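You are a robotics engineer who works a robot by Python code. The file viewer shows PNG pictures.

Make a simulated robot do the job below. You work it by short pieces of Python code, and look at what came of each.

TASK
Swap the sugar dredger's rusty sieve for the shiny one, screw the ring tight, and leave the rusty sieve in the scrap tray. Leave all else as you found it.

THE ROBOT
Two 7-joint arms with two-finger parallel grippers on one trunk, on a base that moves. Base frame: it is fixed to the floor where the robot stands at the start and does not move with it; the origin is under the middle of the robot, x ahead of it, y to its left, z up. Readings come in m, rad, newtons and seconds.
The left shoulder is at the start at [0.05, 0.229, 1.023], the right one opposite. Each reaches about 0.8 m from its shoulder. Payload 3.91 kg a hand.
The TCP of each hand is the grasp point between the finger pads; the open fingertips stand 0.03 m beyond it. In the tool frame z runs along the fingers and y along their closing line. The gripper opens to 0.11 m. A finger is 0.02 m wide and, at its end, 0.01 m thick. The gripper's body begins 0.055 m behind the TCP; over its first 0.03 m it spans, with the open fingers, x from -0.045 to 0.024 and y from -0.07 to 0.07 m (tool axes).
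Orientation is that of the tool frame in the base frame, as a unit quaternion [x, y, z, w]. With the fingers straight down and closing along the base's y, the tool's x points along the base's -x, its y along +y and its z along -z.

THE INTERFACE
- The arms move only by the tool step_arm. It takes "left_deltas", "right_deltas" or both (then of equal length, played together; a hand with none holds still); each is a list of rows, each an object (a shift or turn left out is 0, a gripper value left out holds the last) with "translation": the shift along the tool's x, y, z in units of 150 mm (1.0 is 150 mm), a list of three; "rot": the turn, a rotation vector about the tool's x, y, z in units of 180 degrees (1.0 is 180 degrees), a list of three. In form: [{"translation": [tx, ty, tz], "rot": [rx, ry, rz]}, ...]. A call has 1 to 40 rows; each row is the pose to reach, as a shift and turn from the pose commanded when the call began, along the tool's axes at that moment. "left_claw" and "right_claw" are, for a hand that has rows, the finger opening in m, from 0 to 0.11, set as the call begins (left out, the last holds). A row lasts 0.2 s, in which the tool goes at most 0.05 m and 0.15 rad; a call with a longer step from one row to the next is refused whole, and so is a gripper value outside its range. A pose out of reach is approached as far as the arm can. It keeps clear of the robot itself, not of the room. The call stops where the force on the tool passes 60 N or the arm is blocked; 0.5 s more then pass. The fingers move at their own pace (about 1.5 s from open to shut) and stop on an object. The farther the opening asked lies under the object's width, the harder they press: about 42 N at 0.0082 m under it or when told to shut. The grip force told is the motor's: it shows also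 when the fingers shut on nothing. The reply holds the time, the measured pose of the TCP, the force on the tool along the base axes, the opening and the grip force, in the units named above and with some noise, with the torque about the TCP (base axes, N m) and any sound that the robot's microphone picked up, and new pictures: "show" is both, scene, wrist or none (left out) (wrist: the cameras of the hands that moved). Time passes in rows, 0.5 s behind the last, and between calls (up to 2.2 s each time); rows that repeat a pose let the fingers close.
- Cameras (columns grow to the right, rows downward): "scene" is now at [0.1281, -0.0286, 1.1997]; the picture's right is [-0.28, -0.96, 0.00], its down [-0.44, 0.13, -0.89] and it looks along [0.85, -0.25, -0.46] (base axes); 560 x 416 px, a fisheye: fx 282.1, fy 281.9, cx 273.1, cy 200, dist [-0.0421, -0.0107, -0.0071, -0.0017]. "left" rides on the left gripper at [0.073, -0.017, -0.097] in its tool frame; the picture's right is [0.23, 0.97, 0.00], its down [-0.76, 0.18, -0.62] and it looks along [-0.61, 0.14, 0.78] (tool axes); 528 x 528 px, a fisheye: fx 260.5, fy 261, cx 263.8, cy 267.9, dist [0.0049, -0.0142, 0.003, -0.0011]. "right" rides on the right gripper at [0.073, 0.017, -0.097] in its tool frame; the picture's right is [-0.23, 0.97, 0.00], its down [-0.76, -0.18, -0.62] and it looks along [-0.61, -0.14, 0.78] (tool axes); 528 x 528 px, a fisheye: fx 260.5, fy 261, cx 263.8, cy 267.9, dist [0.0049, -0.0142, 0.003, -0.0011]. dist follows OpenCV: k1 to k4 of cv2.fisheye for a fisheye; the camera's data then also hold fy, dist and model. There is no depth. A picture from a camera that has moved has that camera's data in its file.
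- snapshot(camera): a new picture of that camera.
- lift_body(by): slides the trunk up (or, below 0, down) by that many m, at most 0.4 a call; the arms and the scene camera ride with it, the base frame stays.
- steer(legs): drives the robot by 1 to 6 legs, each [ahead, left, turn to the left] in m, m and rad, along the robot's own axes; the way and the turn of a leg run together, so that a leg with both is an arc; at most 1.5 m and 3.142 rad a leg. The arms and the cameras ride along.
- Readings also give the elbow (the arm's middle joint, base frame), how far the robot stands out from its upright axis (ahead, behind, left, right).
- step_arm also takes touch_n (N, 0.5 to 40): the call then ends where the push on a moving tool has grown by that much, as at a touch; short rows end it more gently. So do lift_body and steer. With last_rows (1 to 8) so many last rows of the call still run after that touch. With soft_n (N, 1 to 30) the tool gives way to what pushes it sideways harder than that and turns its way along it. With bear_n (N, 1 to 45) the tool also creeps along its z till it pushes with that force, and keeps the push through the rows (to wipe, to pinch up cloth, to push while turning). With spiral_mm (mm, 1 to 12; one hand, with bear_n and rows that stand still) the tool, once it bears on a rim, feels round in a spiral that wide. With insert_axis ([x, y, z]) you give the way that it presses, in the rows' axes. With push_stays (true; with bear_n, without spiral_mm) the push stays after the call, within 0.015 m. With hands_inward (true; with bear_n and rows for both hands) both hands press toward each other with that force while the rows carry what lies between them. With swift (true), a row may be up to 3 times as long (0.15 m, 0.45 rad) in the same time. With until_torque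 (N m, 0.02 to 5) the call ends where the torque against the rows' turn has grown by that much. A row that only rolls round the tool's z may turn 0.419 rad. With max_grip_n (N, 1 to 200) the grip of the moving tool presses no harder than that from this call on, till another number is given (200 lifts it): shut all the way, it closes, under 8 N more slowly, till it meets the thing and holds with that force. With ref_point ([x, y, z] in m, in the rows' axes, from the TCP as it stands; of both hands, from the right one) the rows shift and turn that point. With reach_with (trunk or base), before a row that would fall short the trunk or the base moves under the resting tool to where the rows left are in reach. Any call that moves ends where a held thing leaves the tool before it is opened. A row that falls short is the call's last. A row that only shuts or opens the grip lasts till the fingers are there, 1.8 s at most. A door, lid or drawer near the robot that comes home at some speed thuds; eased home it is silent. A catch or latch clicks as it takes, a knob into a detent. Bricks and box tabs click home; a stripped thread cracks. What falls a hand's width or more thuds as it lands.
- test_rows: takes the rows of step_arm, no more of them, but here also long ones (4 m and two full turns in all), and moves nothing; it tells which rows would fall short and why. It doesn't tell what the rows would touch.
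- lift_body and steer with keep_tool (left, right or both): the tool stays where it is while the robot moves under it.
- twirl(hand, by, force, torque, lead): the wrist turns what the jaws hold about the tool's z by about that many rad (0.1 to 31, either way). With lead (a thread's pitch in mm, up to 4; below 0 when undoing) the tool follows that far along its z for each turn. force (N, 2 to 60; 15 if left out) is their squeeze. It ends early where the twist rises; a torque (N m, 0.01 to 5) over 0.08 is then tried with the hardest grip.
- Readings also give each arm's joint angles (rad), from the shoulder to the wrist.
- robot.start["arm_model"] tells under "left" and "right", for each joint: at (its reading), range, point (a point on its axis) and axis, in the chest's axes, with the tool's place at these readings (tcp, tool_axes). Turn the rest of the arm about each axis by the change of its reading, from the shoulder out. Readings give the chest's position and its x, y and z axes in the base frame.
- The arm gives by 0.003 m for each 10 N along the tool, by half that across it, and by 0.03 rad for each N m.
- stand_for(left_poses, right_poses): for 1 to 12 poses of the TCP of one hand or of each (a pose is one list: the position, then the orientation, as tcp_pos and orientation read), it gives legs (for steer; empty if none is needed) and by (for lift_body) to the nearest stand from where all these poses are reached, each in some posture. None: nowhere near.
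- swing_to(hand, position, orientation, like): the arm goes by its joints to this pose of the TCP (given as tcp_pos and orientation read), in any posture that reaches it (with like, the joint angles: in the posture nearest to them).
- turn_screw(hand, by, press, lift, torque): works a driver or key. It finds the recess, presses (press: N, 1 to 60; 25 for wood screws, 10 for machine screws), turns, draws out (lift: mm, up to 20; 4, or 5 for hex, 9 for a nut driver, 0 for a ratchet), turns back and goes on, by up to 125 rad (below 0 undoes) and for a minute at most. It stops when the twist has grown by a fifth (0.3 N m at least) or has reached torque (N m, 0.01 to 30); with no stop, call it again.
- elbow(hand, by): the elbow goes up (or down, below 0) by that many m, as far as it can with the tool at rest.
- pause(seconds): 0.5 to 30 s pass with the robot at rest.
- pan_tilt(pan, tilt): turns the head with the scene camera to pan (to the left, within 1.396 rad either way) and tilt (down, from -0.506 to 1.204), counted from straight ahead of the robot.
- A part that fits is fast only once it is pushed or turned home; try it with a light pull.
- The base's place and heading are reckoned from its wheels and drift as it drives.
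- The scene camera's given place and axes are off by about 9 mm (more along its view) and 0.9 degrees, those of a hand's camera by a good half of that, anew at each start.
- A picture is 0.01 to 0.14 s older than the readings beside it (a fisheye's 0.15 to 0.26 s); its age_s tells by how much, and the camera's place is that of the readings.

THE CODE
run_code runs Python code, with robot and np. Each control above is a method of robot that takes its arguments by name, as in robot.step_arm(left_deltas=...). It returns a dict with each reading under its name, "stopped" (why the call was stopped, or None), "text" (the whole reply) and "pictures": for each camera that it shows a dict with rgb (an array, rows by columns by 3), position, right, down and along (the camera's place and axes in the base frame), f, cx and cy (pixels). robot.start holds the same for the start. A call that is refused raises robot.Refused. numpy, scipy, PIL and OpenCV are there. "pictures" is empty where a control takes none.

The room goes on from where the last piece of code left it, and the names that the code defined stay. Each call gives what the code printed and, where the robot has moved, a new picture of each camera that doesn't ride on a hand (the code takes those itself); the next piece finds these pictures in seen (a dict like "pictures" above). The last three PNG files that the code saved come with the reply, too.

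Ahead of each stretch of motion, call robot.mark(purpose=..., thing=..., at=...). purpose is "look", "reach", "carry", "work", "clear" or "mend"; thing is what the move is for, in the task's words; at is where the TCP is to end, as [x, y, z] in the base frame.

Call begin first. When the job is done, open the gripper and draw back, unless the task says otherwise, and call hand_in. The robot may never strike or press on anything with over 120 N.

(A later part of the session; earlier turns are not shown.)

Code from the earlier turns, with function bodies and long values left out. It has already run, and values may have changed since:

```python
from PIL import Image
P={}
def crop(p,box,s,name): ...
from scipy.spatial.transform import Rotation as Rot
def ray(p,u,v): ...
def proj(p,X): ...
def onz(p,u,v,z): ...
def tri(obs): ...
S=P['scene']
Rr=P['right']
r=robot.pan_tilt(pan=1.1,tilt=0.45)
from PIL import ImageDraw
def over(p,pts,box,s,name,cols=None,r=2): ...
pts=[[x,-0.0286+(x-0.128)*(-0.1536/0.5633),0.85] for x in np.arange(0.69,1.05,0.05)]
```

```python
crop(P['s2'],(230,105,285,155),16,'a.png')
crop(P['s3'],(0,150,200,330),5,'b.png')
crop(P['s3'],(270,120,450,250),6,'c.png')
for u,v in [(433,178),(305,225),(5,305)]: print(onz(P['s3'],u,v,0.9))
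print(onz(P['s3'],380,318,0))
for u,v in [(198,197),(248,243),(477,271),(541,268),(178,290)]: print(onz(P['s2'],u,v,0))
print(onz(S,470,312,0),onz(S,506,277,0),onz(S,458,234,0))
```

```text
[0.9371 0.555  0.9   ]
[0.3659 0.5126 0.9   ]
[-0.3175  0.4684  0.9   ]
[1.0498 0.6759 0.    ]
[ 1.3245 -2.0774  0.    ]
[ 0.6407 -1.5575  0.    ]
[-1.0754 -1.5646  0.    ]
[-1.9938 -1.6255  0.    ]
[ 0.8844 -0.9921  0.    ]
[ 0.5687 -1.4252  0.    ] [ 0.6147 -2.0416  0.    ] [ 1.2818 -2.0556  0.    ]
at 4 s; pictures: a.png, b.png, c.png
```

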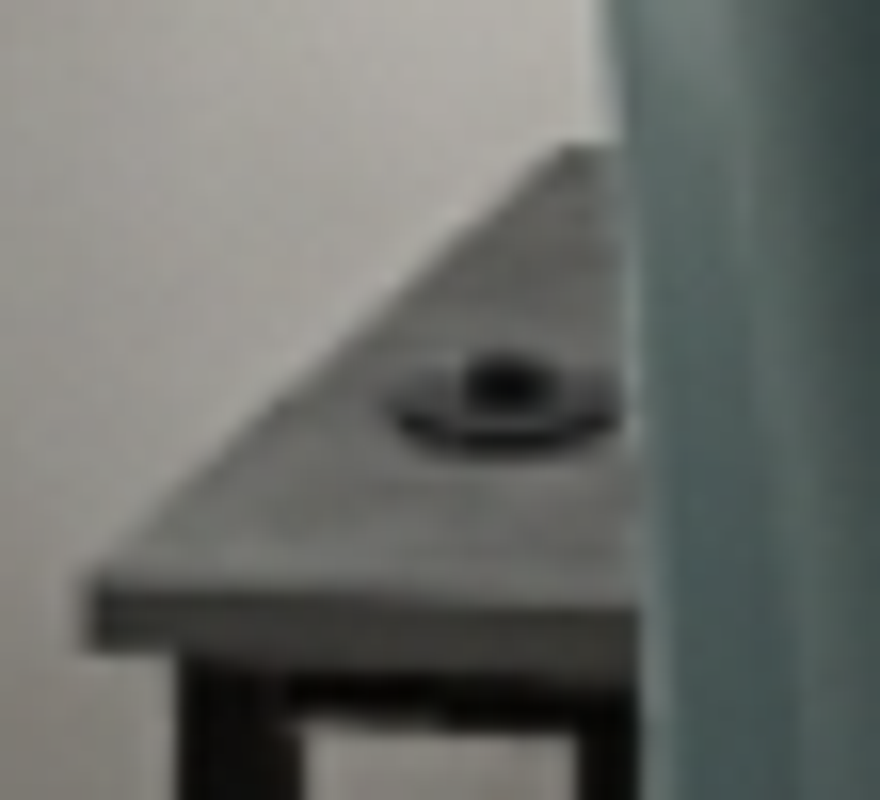

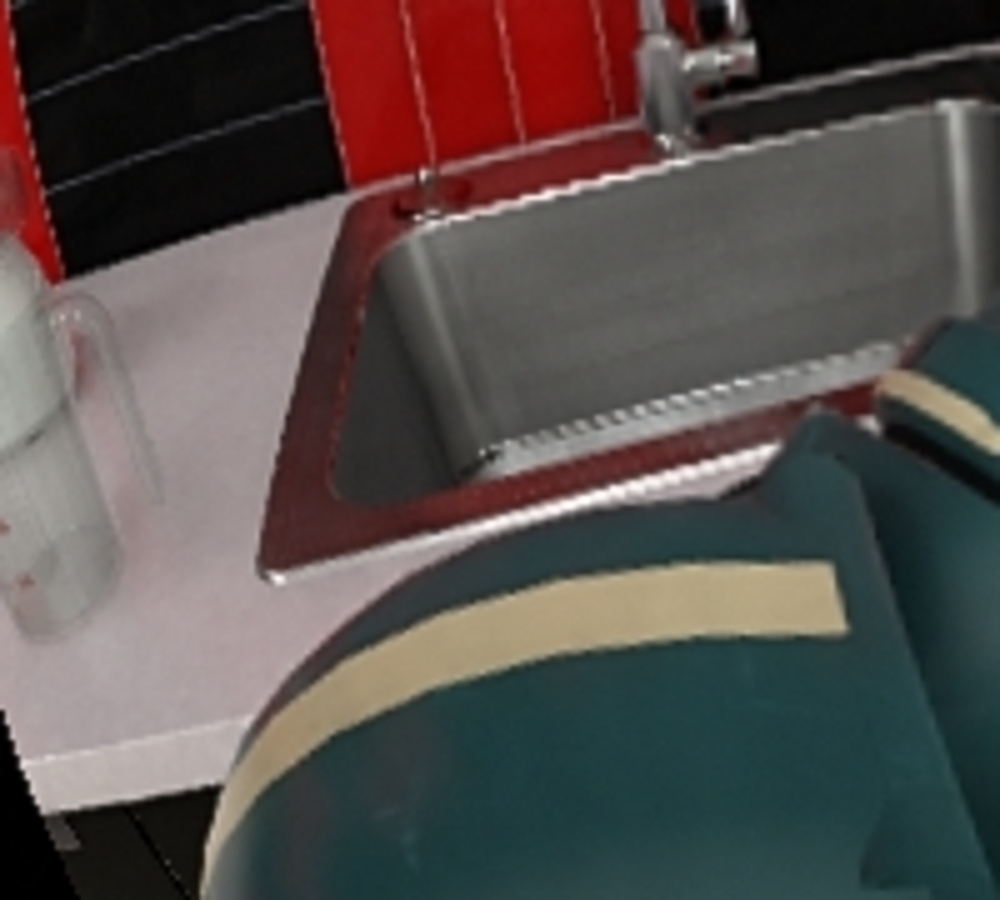

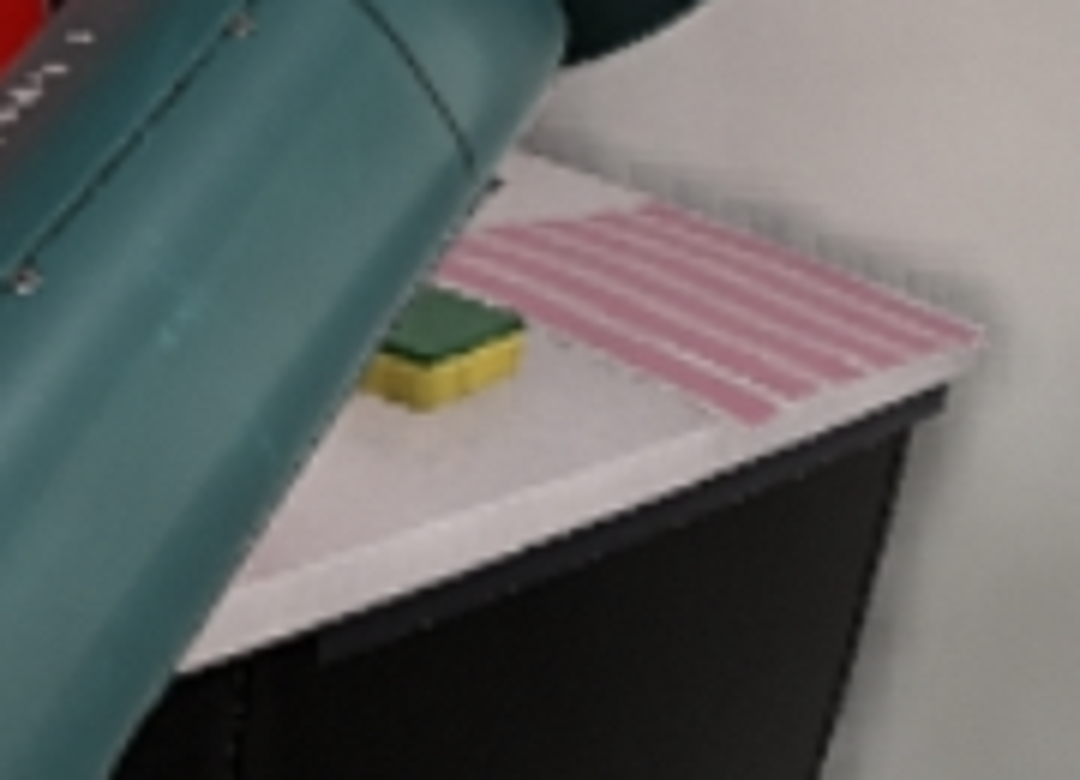

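```python
last=r
def leg_to(cur,goal):
    x,y,h=cur; dx,dy=goal[0]-x,goal[1]-y; th=(goal[2]-h+np.pi)%(2*np.pi)-np.pi
    d=np.array([np.cos(h)*dx+np.sin(h)*dy,-np.sin(h)*dx+np.cos(h)*dy])
    if abs(th)<1e-4: return [float(d[0]),float(d[1]),0.]
    A=np.array([[np.sin(th),-(1-np.cos(th))],[1-np.cos(th),np.sin(th)]])/th
    a=np.linalg.solve(A,d); return [float(a[0]),float(a[1]),float(th)]
def brief(r):
    global last
    last=r
    print('t',r['t'],'stopped',r['stopped'],'base',r['robot x, y, heading'],'chest z',r['chest position'][2])
    for h in('left','right'):
        print(' ',h,r[h+'_tcp_pos'],r[h+'_orientation'],'F',r[h+'_contact_force'],'T',r[h+'_wrist_torque'],'w',r[h+'_gripper_width'],'g',r[h+'_grip_force'])
    std=set(robot.start.keys())
    for k in r:
        if k not in std: print('  ',k,':',r[k])
robot.mark(purpose="look",thing="shiny sieve",at=[-0.39,-0.84,1.16])
r=robot.pan_tilt(pan=0.0,tilt=0.45)
leg=leg_to(r['robot x, y, heading'],(-0.1,-0.45,-1.571));print(leg)
r=robot.steer(legs=[leg]);brief(r)
P['s4']=r['pictures']['scene']
crop(P['s4'],(0,0,560,416),2,'a.png')
```

```text
[0.2726976164426217, -0.4332870232733915, -1.573]
t 10.4 stopped None base [-0.1058, -0.435, -1.591] chest z 1.0227
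  left [-0.031, -0.844, 1.1374] [0.714, 0.701, 0.0, 0.0] F [-0.9, -0.6, -0.4] T [-0.04, 0.02, 0.01] w 0.11 g 0.0
  right [-0.402, -0.8182, 1.16] [0.714, 0.701, 0.0, 0.001] F [0.1, 0.3, 0.3] T [-0.04, 0.01, -0.02] w 0.1101 g 0.0
   cut short : leg 1
at 10 s; pictures: scene, a.png
```

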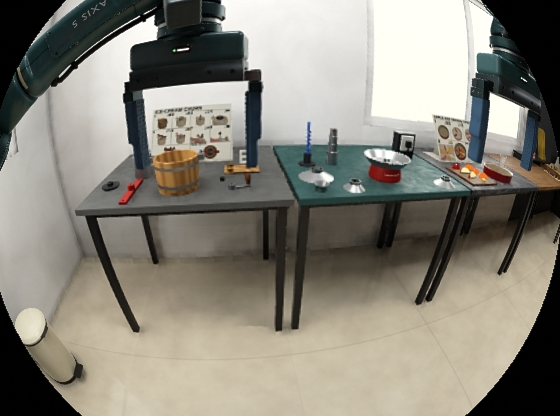

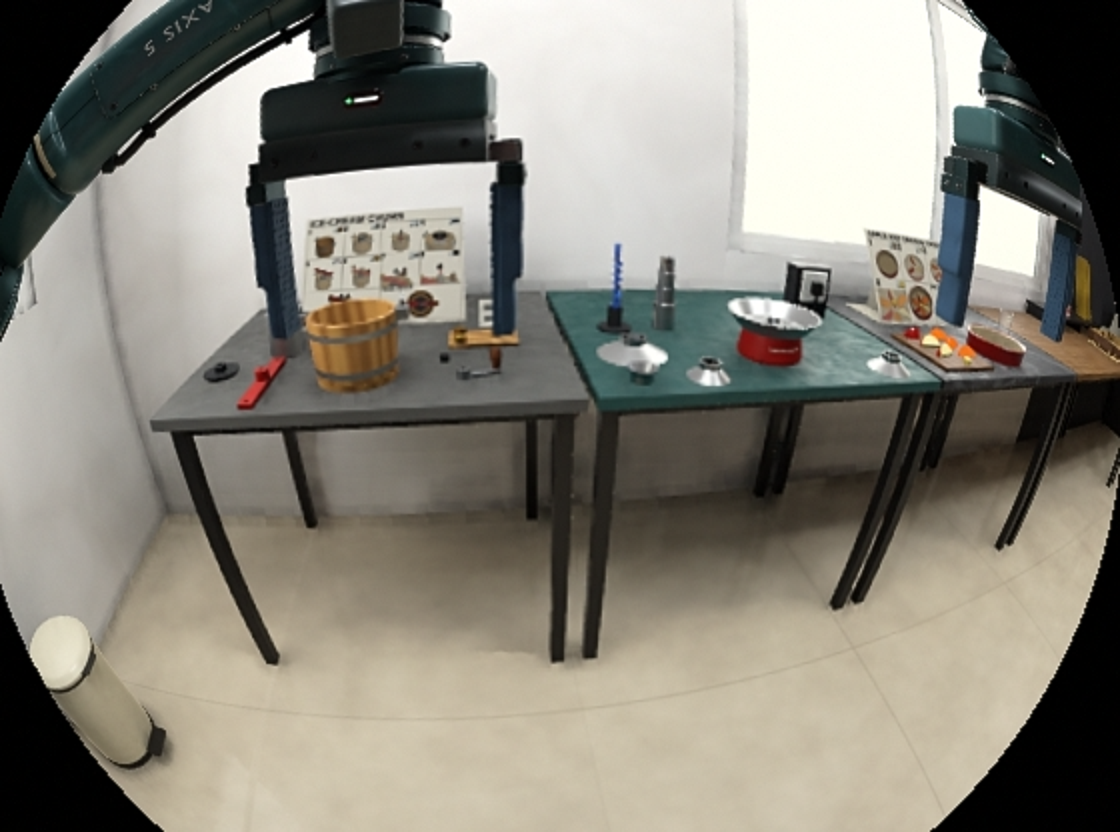

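```python
print(r['text'][-400:])
robot.mark(purpose="look",thing="shiny sieve",at=r['right_tcp_pos'])
r=robot.pan_tilt(pan=-1.39,tilt=0.3);brief(r)
P['s5']=r['pictures']['scene']
crop(P['s5'],(0,0,560,416),2,'a.png')
for c in ('left','right'):
    P[c+'5']=robot.snapshot(camera=c)['pictures'][c]
    crop(P[c+'5'],(0,0,528,528),2,c+'.png')
```

```text
279, 2.454, 0.74, 1.497, -0.721, 1.834, -2.63]
right_elbow: [-0.5265, -0.5593, 1.2591]
trunk travel left (down, up): [-0.243, 0.26]
robot x, y, heading: [-0.1058, -0.435, -1.591]
stands out: [0.453, 0.295, 0.393, 0.489]
chest position: [-0.1086, -0.4344, 1.0227]
chest axes: [[-0.0182, -0.9998, 0.0003], [0.9998, -0.0182, -0.0004], [0.0004, 0.0003, 1.0]]
head pan, tilt: [0.0, 0.449]
cut short: leg 1
t 12.3 stopped None base [-0.106, -0.4352, -1.593] chest z 1.0227
  left [-0.0313, -0.8449, 1.137] [0.714, 0.7, 0.0, 0.0] F [0.0, 0.0, -0.1] T [0.01, -0.01, -0.04] w 0.11 g 0.0
  right [-0.4023, -0.818, 1.1604] [0.714, 0.701, 0.0, 0.001] F [-0.3, -0.8, -0.5] T [-0.02, 0.03, -0.02] w 0.1101 g 0.0
at 12 s; pictures: scene, a.png, left.png, right.png
```

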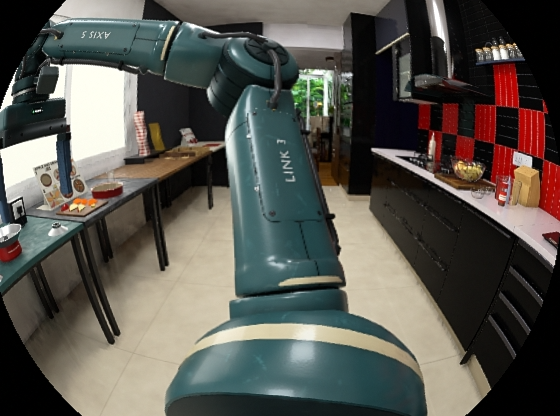

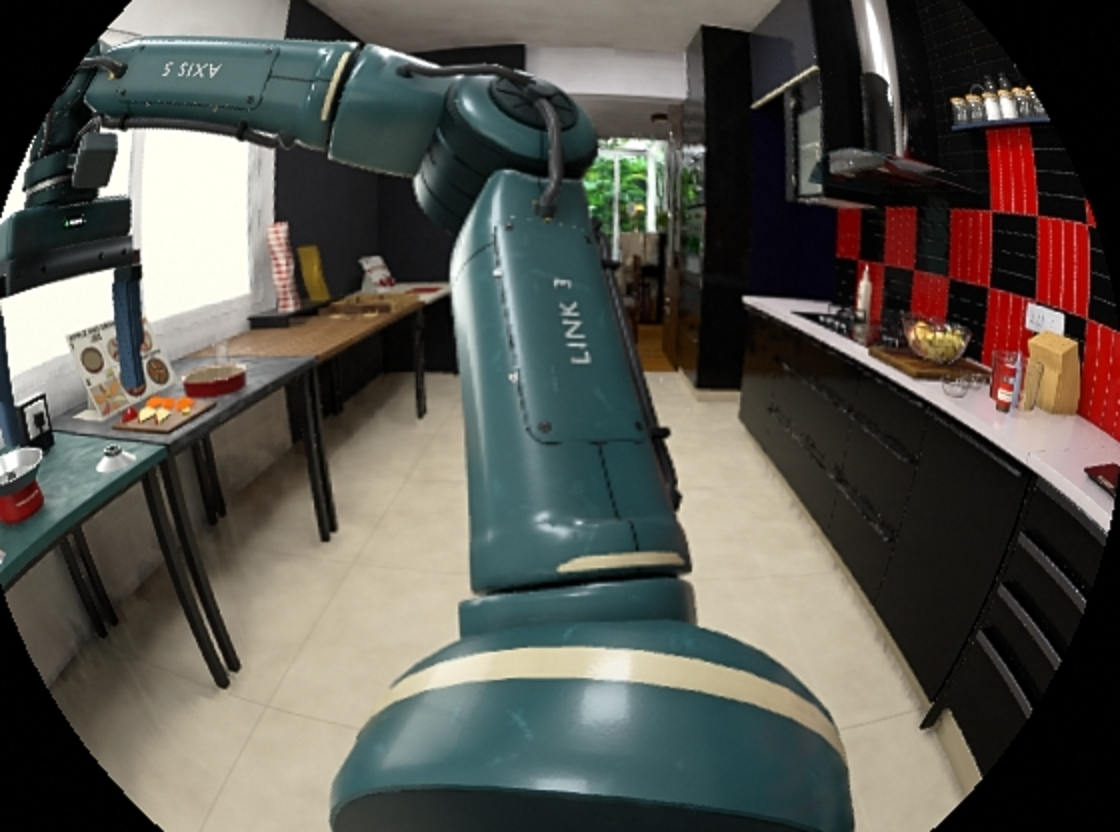

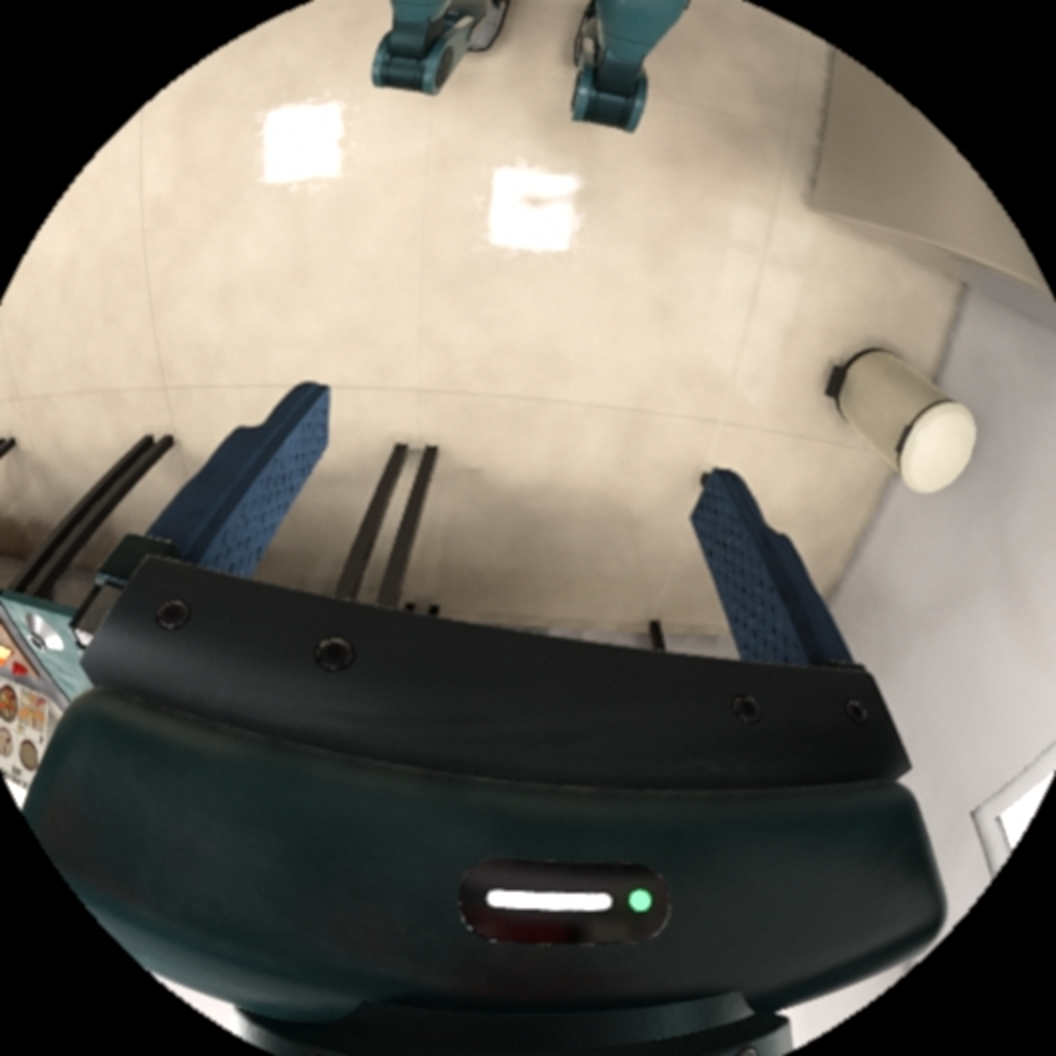

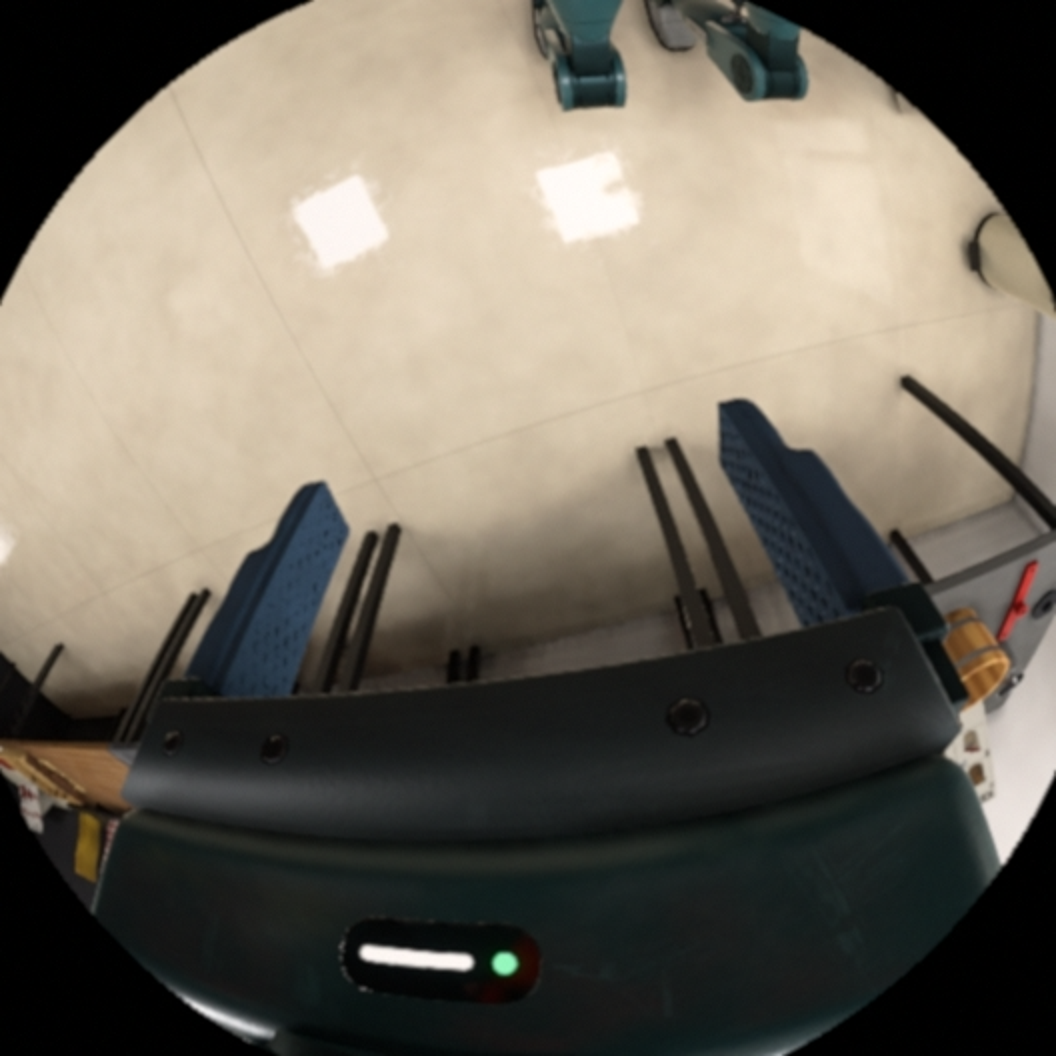

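```python
crop(P['s5'],(390,120,560,280),6,'b.png')
r=robot.pan_tilt(pan=1.39,tilt=0.4);brief(r)
P['s6']=r['pictures']['scene']
crop(P['s6'],(0,0,560,416),2,'a.png')
```

```text
t 15.2 stopped None base [-0.106, -0.4352, -1.593] chest z 1.0227
  left [-0.0313, -0.8449, 1.137] [0.714, 0.7, 0.0, 0.0] F [0.0, 0.1, -0.1] T [-0.01, 0.0, 0.04] w 0.11 g 0.1
  right [-0.4023, -0.818, 1.1604] [0.714, 0.701, 0.0, 0.001] F [-0.6, 0.4, -0.7] T [-0.03, 0.01, 0.0] w 0.1101 g 0.1
at 15 s; pictures: scene, b.png, a.png
```

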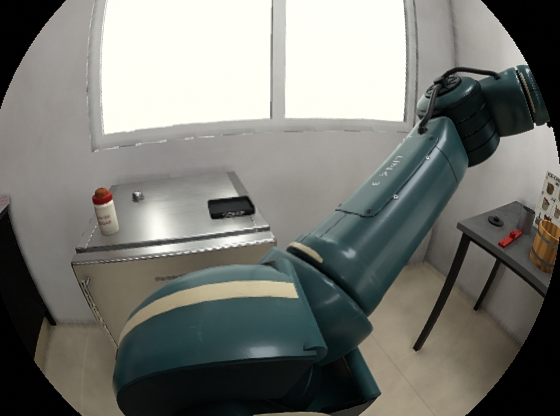

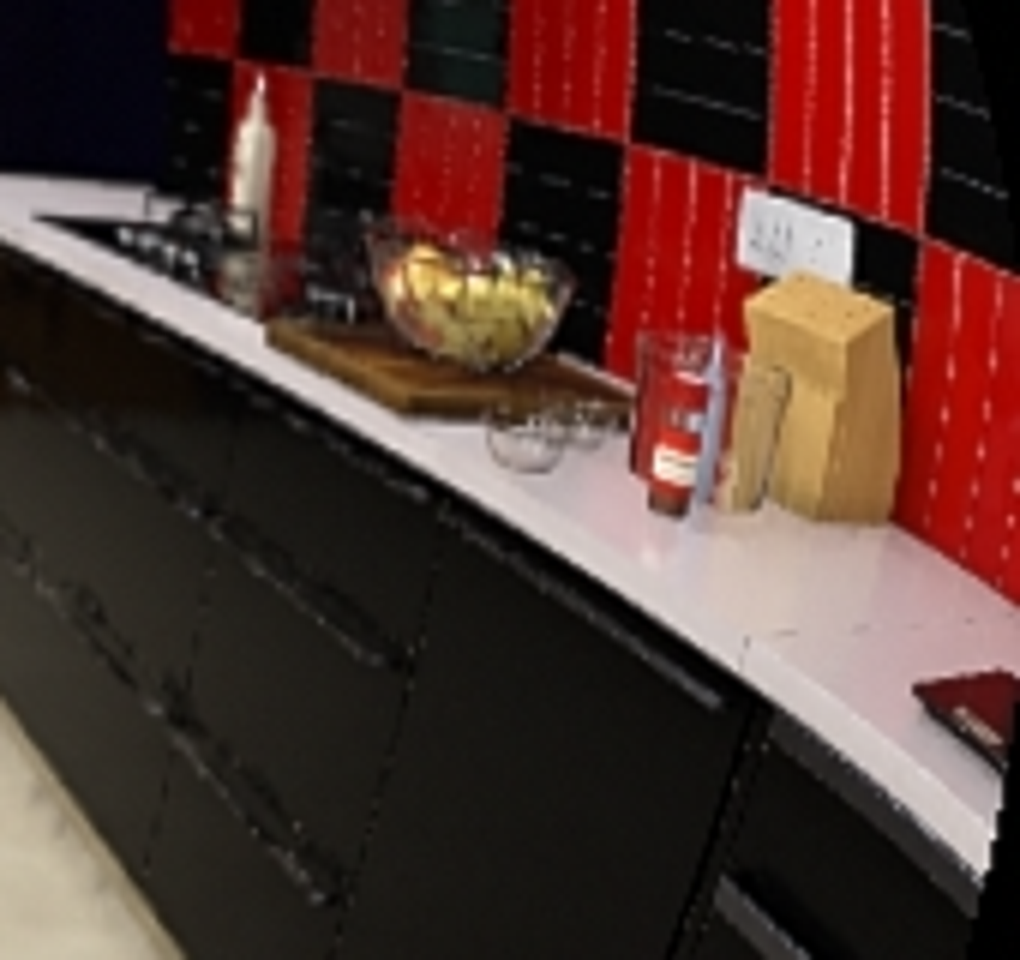

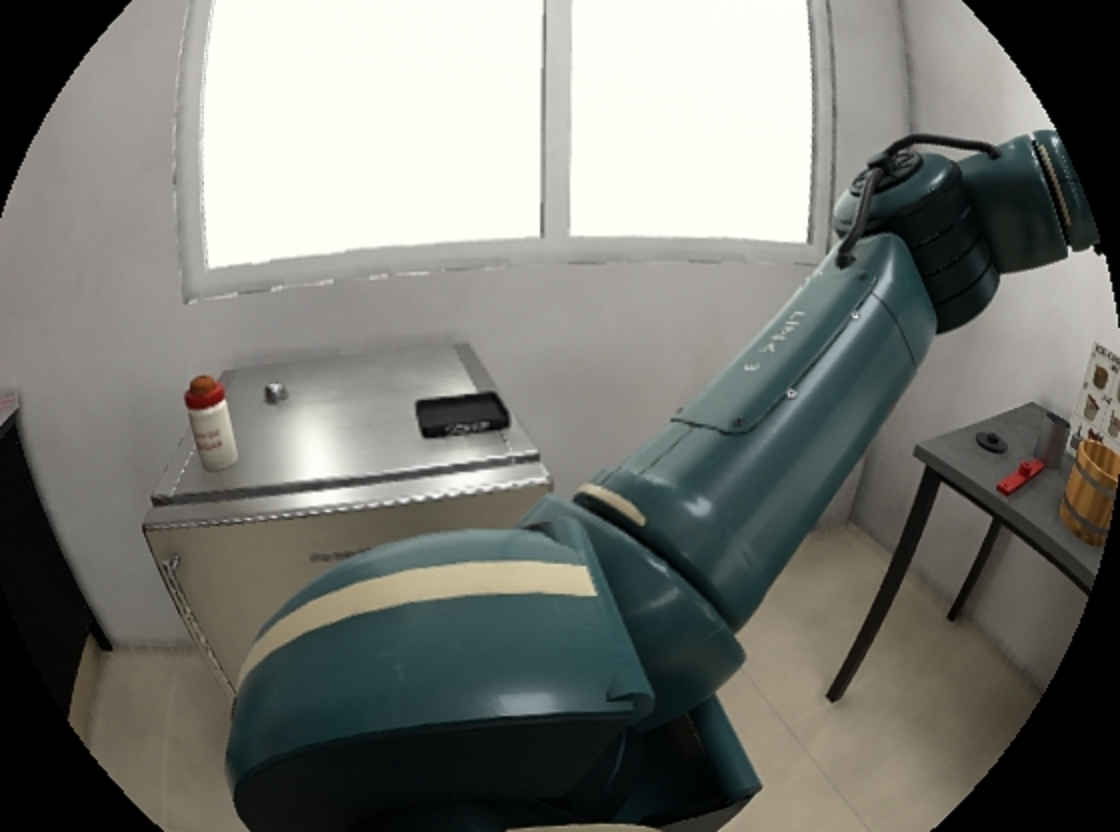

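```python
crop(P['s6'],(80,170,170,250),12,'a.png')
S6=P['s6']
print('dome top',tri([(S,269,165.7),(S6,101.5,187.5)]))
print('base ctr',tri([(S,269,220),(S6,110,230.5)]))
for z in (0.84,0.85,0.86): print(z,onz(S6,138,199,z),onz(S6,110,230.5,z),onz(S,269,220,z),onz(Rr,345,276,z))
print('knee R',tri([(P['left'],203,44),(P['right'],296,53)]),'knee L',tri([(P['left'],303,63),(P['right'],388,48)]))
print('foot R',tri([(P['left'],240,25),(P['right'],272,28)]))
print('handle top',tri([(P['left'],128,169),(P['right'],353,181),(S,277,286)]))
print('door corner',tri([(P['left'],142,196),(S,249,267)]))
```

```text
dome top (array([ 0.6503, -0.1712,  0.9981]), [0.0010524978958547646, 0.0010524978958548527])
base ctr (array([ 0.6443, -0.1687,  0.8745]), [0.0006802928743724417, 0.0006802928743722572])
0.84 [ 0.9549 -0.1715  0.84  ] [ 0.7134 -0.1354  0.84  ] [ 0.6977 -0.1832  0.84  ] [ 0.701 -0.179  0.84 ]
0.85 [ 0.9287 -0.1801  0.85  ] [ 0.6938 -0.1449  0.85  ] [ 0.6819 -0.1789  0.85  ] [ 0.6918 -0.1812  0.85  ]
0.86 [ 0.9025 -0.1886  0.86  ] [ 0.6742 -0.1544  0.86  ] [ 0.666  -0.1746  0.86  ] [ 0.6825 -0.1834  0.86  ]
knee R (array([ 0.2072, -0.1453,  0.4007]), [0.0013919219787575932, 0.0013919219787575882]) knee L (array([0.2099, 0.1542, 0.4117]), [0.003602117074262198, 0.003602117074262212])
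foot R (array([-0.0352, -0.1414, -0.2282]), [0.010208518032674219, 0.010208518032674254])
handle top (array([ 0.4987, -0.1443,  0.8127]), [0.0013136194434440317, 0.0008139403787510478, 0.00081271329840108])
door corner (array([ 0.5286, -0.0978,  0.8494]), [0.000708355863289594, 0.0007083558632895508])
at 15 s; pictures: a.png
```

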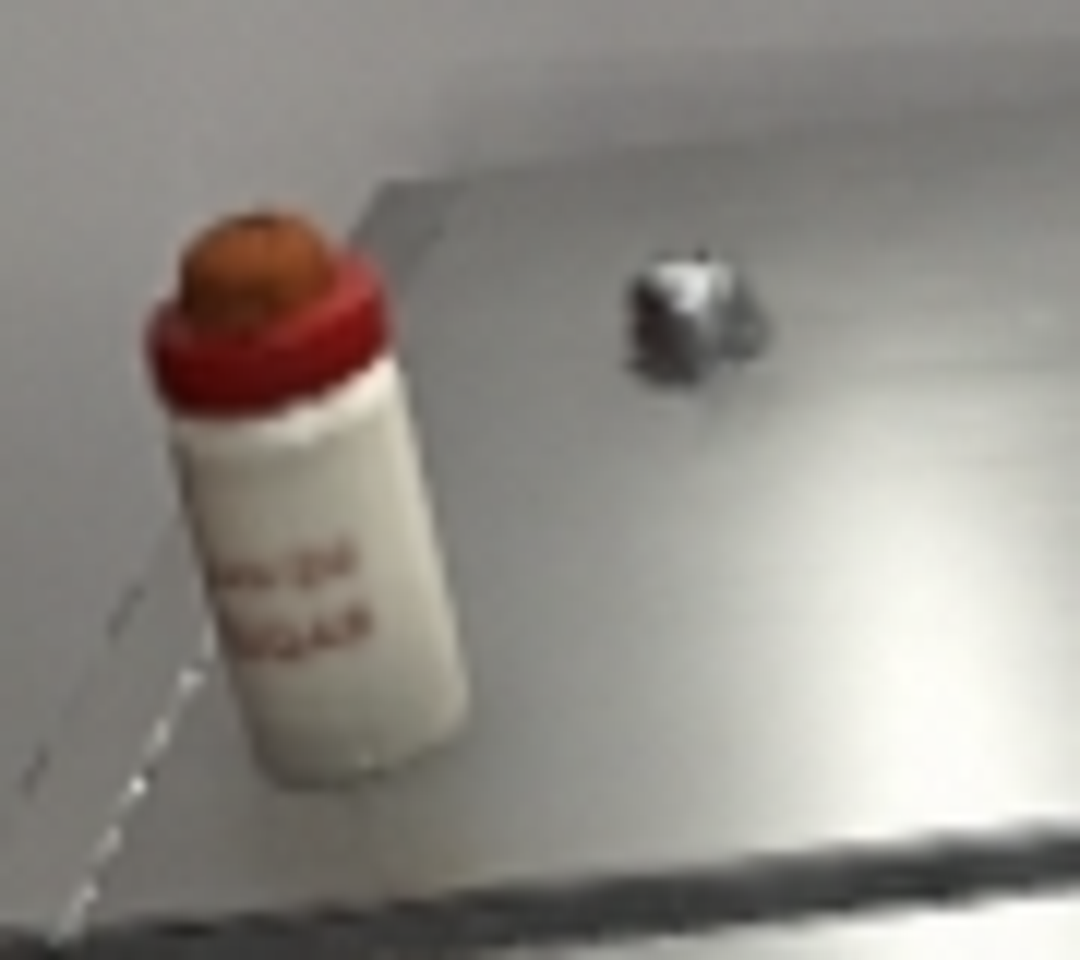

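```python
AM=robot.start['arm_model']
def fk(hand,q):
    m=AM[hand]; T=np.eye(4); pts=[]
    for i in range(7):
        a=np.array(m['axis'][i]);a/=np.linalg.norm(a);p=np.array(m['point'][i])
        pts.append(T[:3,:3]@p+T[:3,3])
        R=Rot.from_rotvec(a*(q[i]-m['at'][i])).as_matrix();Ti=np.eye(4);Ti[:3,:3]=R;Ti[:3,3]=p-R@p
        T=T@Ti
    return T[:3,:3]@np.array(m['tcp'])+T[:3,3],T[:3,:3]@np.array(m['tool_axes']).T,pts
m=AM['right'];pp=np.array(m['point']);print(np.linalg.norm(pp[3]-pp[1]),np.linalg.norm(pp[5]-pp[3]))
Rdown=Rot.from_quat([0,1,0,0])
def Rtop(yaw=0,tilt=0): return Rot.from_euler('z',yaw,degrees=True)*Rot.from_euler('y',-tilt,degrees=True)*Rdown
def Rside(az,dip=0):
    z=np.array([np.cos(np.radians(az))*np.cos(np.radians(dip)),np.sin(np.radians(az))*np.cos(np.radians(dip)),-np.sin(np.radians(dip))])
    y=np.cross(z,[0,0,1.]);y/=np.linalg.norm(y);x=np.cross(y,z)
    return Rot.from_matrix(np.stack([x,y,z],1))
print(Rside(-60).as_matrix())
from scipy.optimize import least_squares
def ik(hand,p,R,q0,w=0.01):
    rg=np.array(AM[hand]['range'])
    def f(q):
        pp,RR,_=fk(hand,q)
        return np.r_[(pp-p)*10,Rot.from_matrix(RR.T@R.as_matrix()).as_rotvec()*2,w*(q-q0)]
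    s=least_squares(f,np.clip(q0,rg[:,0]+1e-3,rg[:,1]-1e-3),bounds=(rg[:,0],rg[:,1]))
    return s.x,np.linalg.norm(s.fun[:3])/10,np.linalg.norm(s.fun[3:6])/2
ch=np.array([0.21,-0.14,1.023])
q=np.array(AM['right']['at'])
for n,p,R in [('ring',[0.69,-0.18,0.975],Rtop(0)),('tray',[0.735,-0.53,0.89],Rtop(0)),('sv20',[0.92,-0.215,0.885],Rtop(12,20)),('sv30',[0.915,-0.215,0.885],Rtop(12,30)),('sv40',[0.91,-0.215,0.883],Rtop(12,40)),('neck',[0.675,-0.18,1.0],Rtop(12,30))]:
    q,e,er=ik('right',np.array(p)-ch,R,q);print(n,q,round(e,4),round(er,4),fk('right',q)[2][3]+ch)
rng=np.random.default_rng(0)
for az in(-45,-65,-90):
  for k in range(4):
    q0=np.array(AM['left']['at']) if k==0 else np.array(AM['left']['at'])+np.r_[0,0,0,0,rng.uniform(-2,3,3)]
    q,e,er=ik('left',np.array([0.69,-0.18,0.905])-ch,Rside(az),q0);print(az,q,round(e,4),round(er,4),fk('left',q)[2][3]+ch)
```

```text
0.31062474144858454 0.30063007168279093
[[-0.    -0.866  0.5  ]
 [ 0.    -0.5   -0.866]
 [ 1.     0.    -0.   ]]
ring [-1.1519  2.5656  1.4572  1.7287 -1.2205  1.4153 -1.9971] 0.0462 0.2173 [ 0.5083 -0.5212  1.1311]
tray [-1.1519  2.2065  1.0925  1.33   -1.3014  1.5021 -2.8149] 0.0 0.0 [ 0.4449 -0.6079  1.0953]
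sv20 [-1.1519  2.5656  1.0354  1.471  -1.4284  0.7026 -2.494 ] 0.1074 0.3343 [ 0.5102 -0.5234  1.1232]
sv30 [-1.1519  2.5656  1.0153  1.5117 -1.5898  0.6153 -2.3647] 0.0953 0.262 [ 0.5102 -0.5236  1.1229]
sv40 [-1.1519  2.5656  0.9845  1.5579 -1.8173  0.5327 -2.1676] 0.0854 0.2016 [ 0.5103 -0.5238  1.1223]
neck [-1.1519  2.5656  1.5582  1.9662 -1.6559  1.3635 -1.9321] 0.0164 0.0763 [ 0.5075 -0.5211  1.1329]
-45 [ 1.1121  0.6078 -1.4851  2.0709 -0.3881 -0.6572 -1.6044] 0.0 0.0001 [0.4992 0.2497 0.9068]
-45 [ 0.5279  0.377  -0.8377  2.0709  0.1362 -0.5753 -2.6266] 0.0 0.0001 [0.4195 0.1894 0.776 ]
-45 [ 0.4151  0.2666 -0.7048  2.0712 -2.8623  0.6089  0.2364] 0.0 0.0002 [0.3959 0.1582 0.7523]
-45 [ 1.0835  0.6054 -1.4539  2.0709 -0.3721 -0.648  -1.6418] 0.0 0.0002 [0.4963 0.2491 0.9004]
-65 [ 1.1243  0.6775 -1.4257  1.9245 -0.509  -0.0902 -1.4329] 0.0 0.0001 [0.4903 0.2679 0.9159]
-65 [ 0.9275  0.6352 -1.1875  1.9244  0.9427 -0.14   -3.002 ] 0.0 0.0004 [0.473  0.258  0.8727]
-65 [ 1.0994  0.6744 -1.3958  1.9246 -0.305  -0.0822 -1.6512] 0.0 0.0001 [0.4883 0.2672 0.9106]
-65 [ 0.2576 -0.4014 -0.0315  1.9246 -2.2069  1.3187 -0.9561] 0.0 0.0001 [ 0.3519 -0.0327  0.7523]
-90 [ 1.1004  0.5869 -1.2872  1.6041 -0.4165  0.614  -1.5341] 0.0 0.0001 [0.5021 0.2447 0.9062]
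-90 [ 1.3671  0.6086 -1.6603  1.6042  0.1338  0.5813 -1.9377] 0.0 0.0001 [0.5199 0.2499 0.9675]
-90 [ 0.5043 -0.325   0.0764  1.6041 -1.8943  1.6539 -1.0593] 0.0 0.0001 [ 0.4196 -0.0085  0.7749]
-90 [ 0.881   0.4968 -0.9644  1.6041 -0.8367  0.741  -1.2558] 0.0 0.0001 [0.4835 0.2223 0.8534]
at 15 s; pictures: none, as the robot has not moved
```

```python
for ch in (np.array([0.21,-0.14,1.023]),np.array([0.22,-0.10,1.023]),np.array([0.24,-0.12,1.123])):
  print(ch)
  q=np.array([2.0,0.4,1.4,1.4,1.0,1.8,0.0])
  for n,p,R in [('ring',[0.69,-0.18,0.975],Rtop(0)),('ringup',[0.69,-0.18,1.05],Rtop(0)),('tray',[0.735,-0.53,0.89],Rtop(0)),('sv20',[0.92,-0.215,0.885],Rtop(12,20)),('sv30',[0.915,-0.215,0.885],Rtop(12,30)),('sv40',[0.91,-0.215,0.883],Rtop(12,40)),('neck',[0.675,-0.18,1.0],Rtop(12,30))]:
    if n=='ring':
        sols=[]
        for k in range(30):
            rg=np.array(AM['right']['range']);q0=rng.uniform(rg[:,0],rg[:,1])
            qq,e,er=ik('right',np.array(p)-ch,R,q0)
            if e<1e-3 and er<0.01: sols.append(qq)
        if ch[0]==0.21:
            for s in sols: print('   ',s,fk('right',s)[2][3]+ch)
        q=min(sols,key=lambda s:np.linalg.norm((s-np.array([2,0.4,-1.4,1.4,-1,1.8,-2]))))
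    q,e,er=ik('right',np.array(p)-ch,R,q);print(n,q,round(e,4),round(er,4),fk('right',q)[2][3]+ch)
```

```text
[ 0.21  -0.14   1.023]
    [ 1.6951  0.2691 -1.2876  1.4094  1.6431 -1.9009  1.1693] [ 0.5609 -0.4329  1.0663]
    [ 1.6534  0.256  -1.2257  1.4094  1.5939 -1.9445  1.1715] [ 0.563  -0.4293  1.055 ]
    [ 1.5957  0.2332 -1.138   1.4096 -1.6196  2.0071 -1.9709] [ 0.5655 -0.423   1.0391]
    [ 1.5957  0.2333 -1.1381  1.4096 -1.6196  2.0071 -1.9708] [ 0.5655 -0.423   1.0391]
    [ 1.5955  0.2329 -1.1382  1.4094  1.5218 -2.0071  1.1707] [ 0.5655 -0.4229  1.039 ]
    [ 2.5076 -0.0497 -2.5656  1.4095  2.8235 -1.1782  0.6305] [ 0.4565 -0.3427  1.2621]
    [ 1.5957  0.2333 -1.1381  1.4097 -1.6196  2.0071 -1.9707] [ 0.5655 -0.423   1.0391]
    [ 2.5075 -0.0498 -2.5656  1.4093  2.8235 -1.1783  0.6305] [ 0.4566 -0.3427  1.2621]
    [ 1.5957  0.2333 -1.1381  1.4096 -1.6196  2.0071 -1.9709] [ 0.5655 -0.423   1.0391]
    [ 1.5955  0.233  -1.1382  1.4094  1.5217 -2.0071  1.1706] [ 0.5655 -0.4229  1.039 ]
    [ 1.5955  0.2329 -1.1382  1.4094  1.5218 -2.0071  1.1708] [ 0.5655 -0.4229  1.039 ]
    [ 1.5956  0.2329 -1.1383  1.4093  1.5218 -2.0071  1.1706] [ 0.5655 -0.4229  1.039 ]
    [ 1.5956  0.2329 -1.1383  1.4092  1.5218 -2.0071  1.1706] [ 0.5655 -0.4229  1.039 ]
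    [ 1.5958  0.2333 -1.1382  1.4096 -1.6195  2.0071 -1.9709] [ 0.5655 -0.423   1.0391]
ring [ 1.5958  0.2332 -1.1383  1.4095 -1.6195  2.0071 -1.9709] 0.0 0.0 [ 0.5655 -0.423   1.0391]
ringup [ 1.8387  0.21   -1.246   1.2547 -1.4222  2.0071 -2.0206] 0.0 0.0 [ 0.5545 -0.4151  1.1105]
tray [ 1.5664  0.9707 -1.3771  1.3302 -1.619   1.7547 -2.7868] 0.0 0.0 [ 0.4513 -0.6137  1.0261]
sv20 [ 1.6351 -0.1243 -1.5464  0.2175 -1.6219  1.2825 -3.002 ] 0.0018 0.0084 [ 0.5644 -0.3107  1.0432]
sv30 [ 1.6244  0.1538 -1.5877  0.7896 -1.7579  1.1284 -2.6664] 0.0 0.0 [ 0.569  -0.3967  1.0393]
sv40 [ 1.606   0.2846 -1.6193  1.0648 -1.9521  0.9829 -2.4368] 0.0 0.0 [ 0.563  -0.4369  1.0328]
neck [ 1.944   0.4738 -1.5248  1.8877 -1.6789  1.4893 -1.9145] 0.0 0.0 [ 0.525  -0.4926  1.1278]
[ 0.22  -0.1    1.023]
ring [ 2.076   0.4054 -1.8213  1.5305 -1.1088  1.5567 -2.0789] 0.0 0.0 [ 0.5283 -0.4334  1.1603]
ringup [ 2.1721  0.3615 -1.7608  1.3817 -1.0273  1.7107 -2.1371] 0.0 0.0 [ 0.5169 -0.4203  1.1879]
tray [ 1.971   1.0116 -2.0083  1.3007 -1.3453  1.5381 -2.9023] 0.0 0.0 [ 0.4389 -0.5821  1.0853]
sv20 [ 1.7264  0.0999 -1.8819  0.5752 -1.3254  1.2048 -2.8877] 0.0 0.0001 [ 0.5775 -0.341   1.0651]
sv30 [ 1.7799  0.2702 -1.9297  0.9509 -1.4744  0.977  -2.6393] 0.0 0.0 [ 0.5686 -0.3937  1.0792]
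sv40 [ 1.8056  0.3712 -1.9805  1.1873 -1.7116  0.7928 -2.3795] 0.0 0.0 [ 0.5593 -0.4243  1.0841]
neck [ 2.2664  0.5757 -1.878   1.9884 -1.4923  1.2183 -1.9479] 0.0 0.0 [ 0.4814 -0.4817  1.1917]
[ 0.24  -0.12   1.123]
ring [ 2.1764  0.2649 -2.2186  1.6836  2.1648 -1.1189  1.0817] 0.0 0.0 [ 0.5462 -0.4147  1.2858]
ringup [ 2.282   0.2893 -2.1392  1.6197  2.2632 -1.2859  1.0258] 0.0 0.0 [ 0.5257 -0.4213  1.312 ]
tray [ 2.0685  0.9397 -2.4867  1.4546  1.9482 -1.1304  0.2953] 0.0 0.0 [ 0.4669 -0.5921  1.2011]
sv20 [ 1.6977  0.0801 -2.243   0.7515  2.0332 -0.912   0.3799] 0.0 0.0 [ 0.5993 -0.3582  1.15  ]
sv30 [ 1.7968  0.1522 -2.3613  1.0409  1.8572 -0.6329  0.6615] 0.0 0.0 [ 0.5939 -0.3821  1.1783]
sv40 [ 1.8412  0.1903 -2.4322  1.2331  1.3989 -0.4552  1.1467] 0.0 0.0001 [ 0.5897 -0.3948  1.1904]
neck [ 2.4095  0.3193 -2.2991  2.1303  1.5005 -0.7837  1.5442] 0.0 0.0 [ 0.4997 -0.4321  1.3365]
at 15 s; pictures: none, as the robot has not moved
```

```python
robot.mark(purpose="reach",thing="sugar dredger",at=[0.45,-0.37,1.16])
r=robot.pan_tilt(pan=-0.3,tilt=0.55)
leg=leg_to(r['robot x, y, heading'],(0.07,-0.09,0.0));print(leg)
r=robot.steer(legs=[leg]);brief(r)
def snap(c,n=1):
    ps=[robot.snapshot(camera=c)['pictures'][c] for i in range(n)]
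    p=dict(ps[-1]); p['rgb']=np.mean([x['rgb'].astype(float) for x in ps],0).round().astype(np.uint8); return p
```

```text
[-0.13784634865927226, 0.40909764660692743, 1.593]
t 21.6 stopped None base [0.0595, -0.0921, 0.017] chest z 1.0235
  left [0.4658, 0.0015, 1.1373] [-0.01, 1.0, 0.0, 0.0] F [0.3, 0.8, 0.1] T [0.01, -0.03, 0.0] w 0.11 g 0.0
  right [0.4521, -0.3713, 1.1605] [-0.009, 1.0, 0.0, 0.0] F [0.3, -0.1, 0.1] T [0.04, 0.0, -0.03] w 0.1101 g 0.0
   cut short : leg 1
at 22 s; pictures: scene
```

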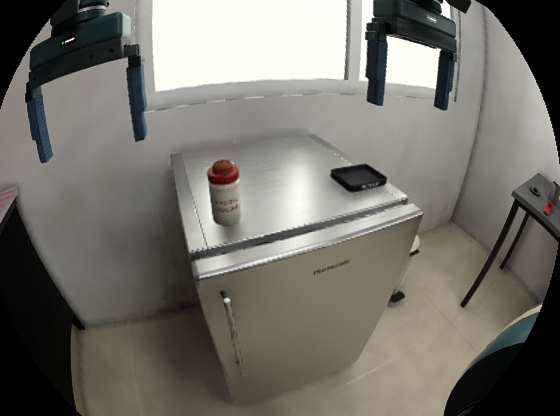

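```python
for c in ('scene','left','right'): P[c+'7']=snap(c,3)
crop(P['scene7'],(160,100,460,280),4,'a.png')
crop(P['left7'],(0,0,528,528),2,'b.png')
crop(P['right7'],(0,0,528,528),2,'c.png')
r=robot.snapshot(camera='scene');print(r.keys())
```

```text
dict_keys(['stopped', 'text', 'taken', 'pictures'])
at 22 s; pictures: a.png, b.png, c.png
```

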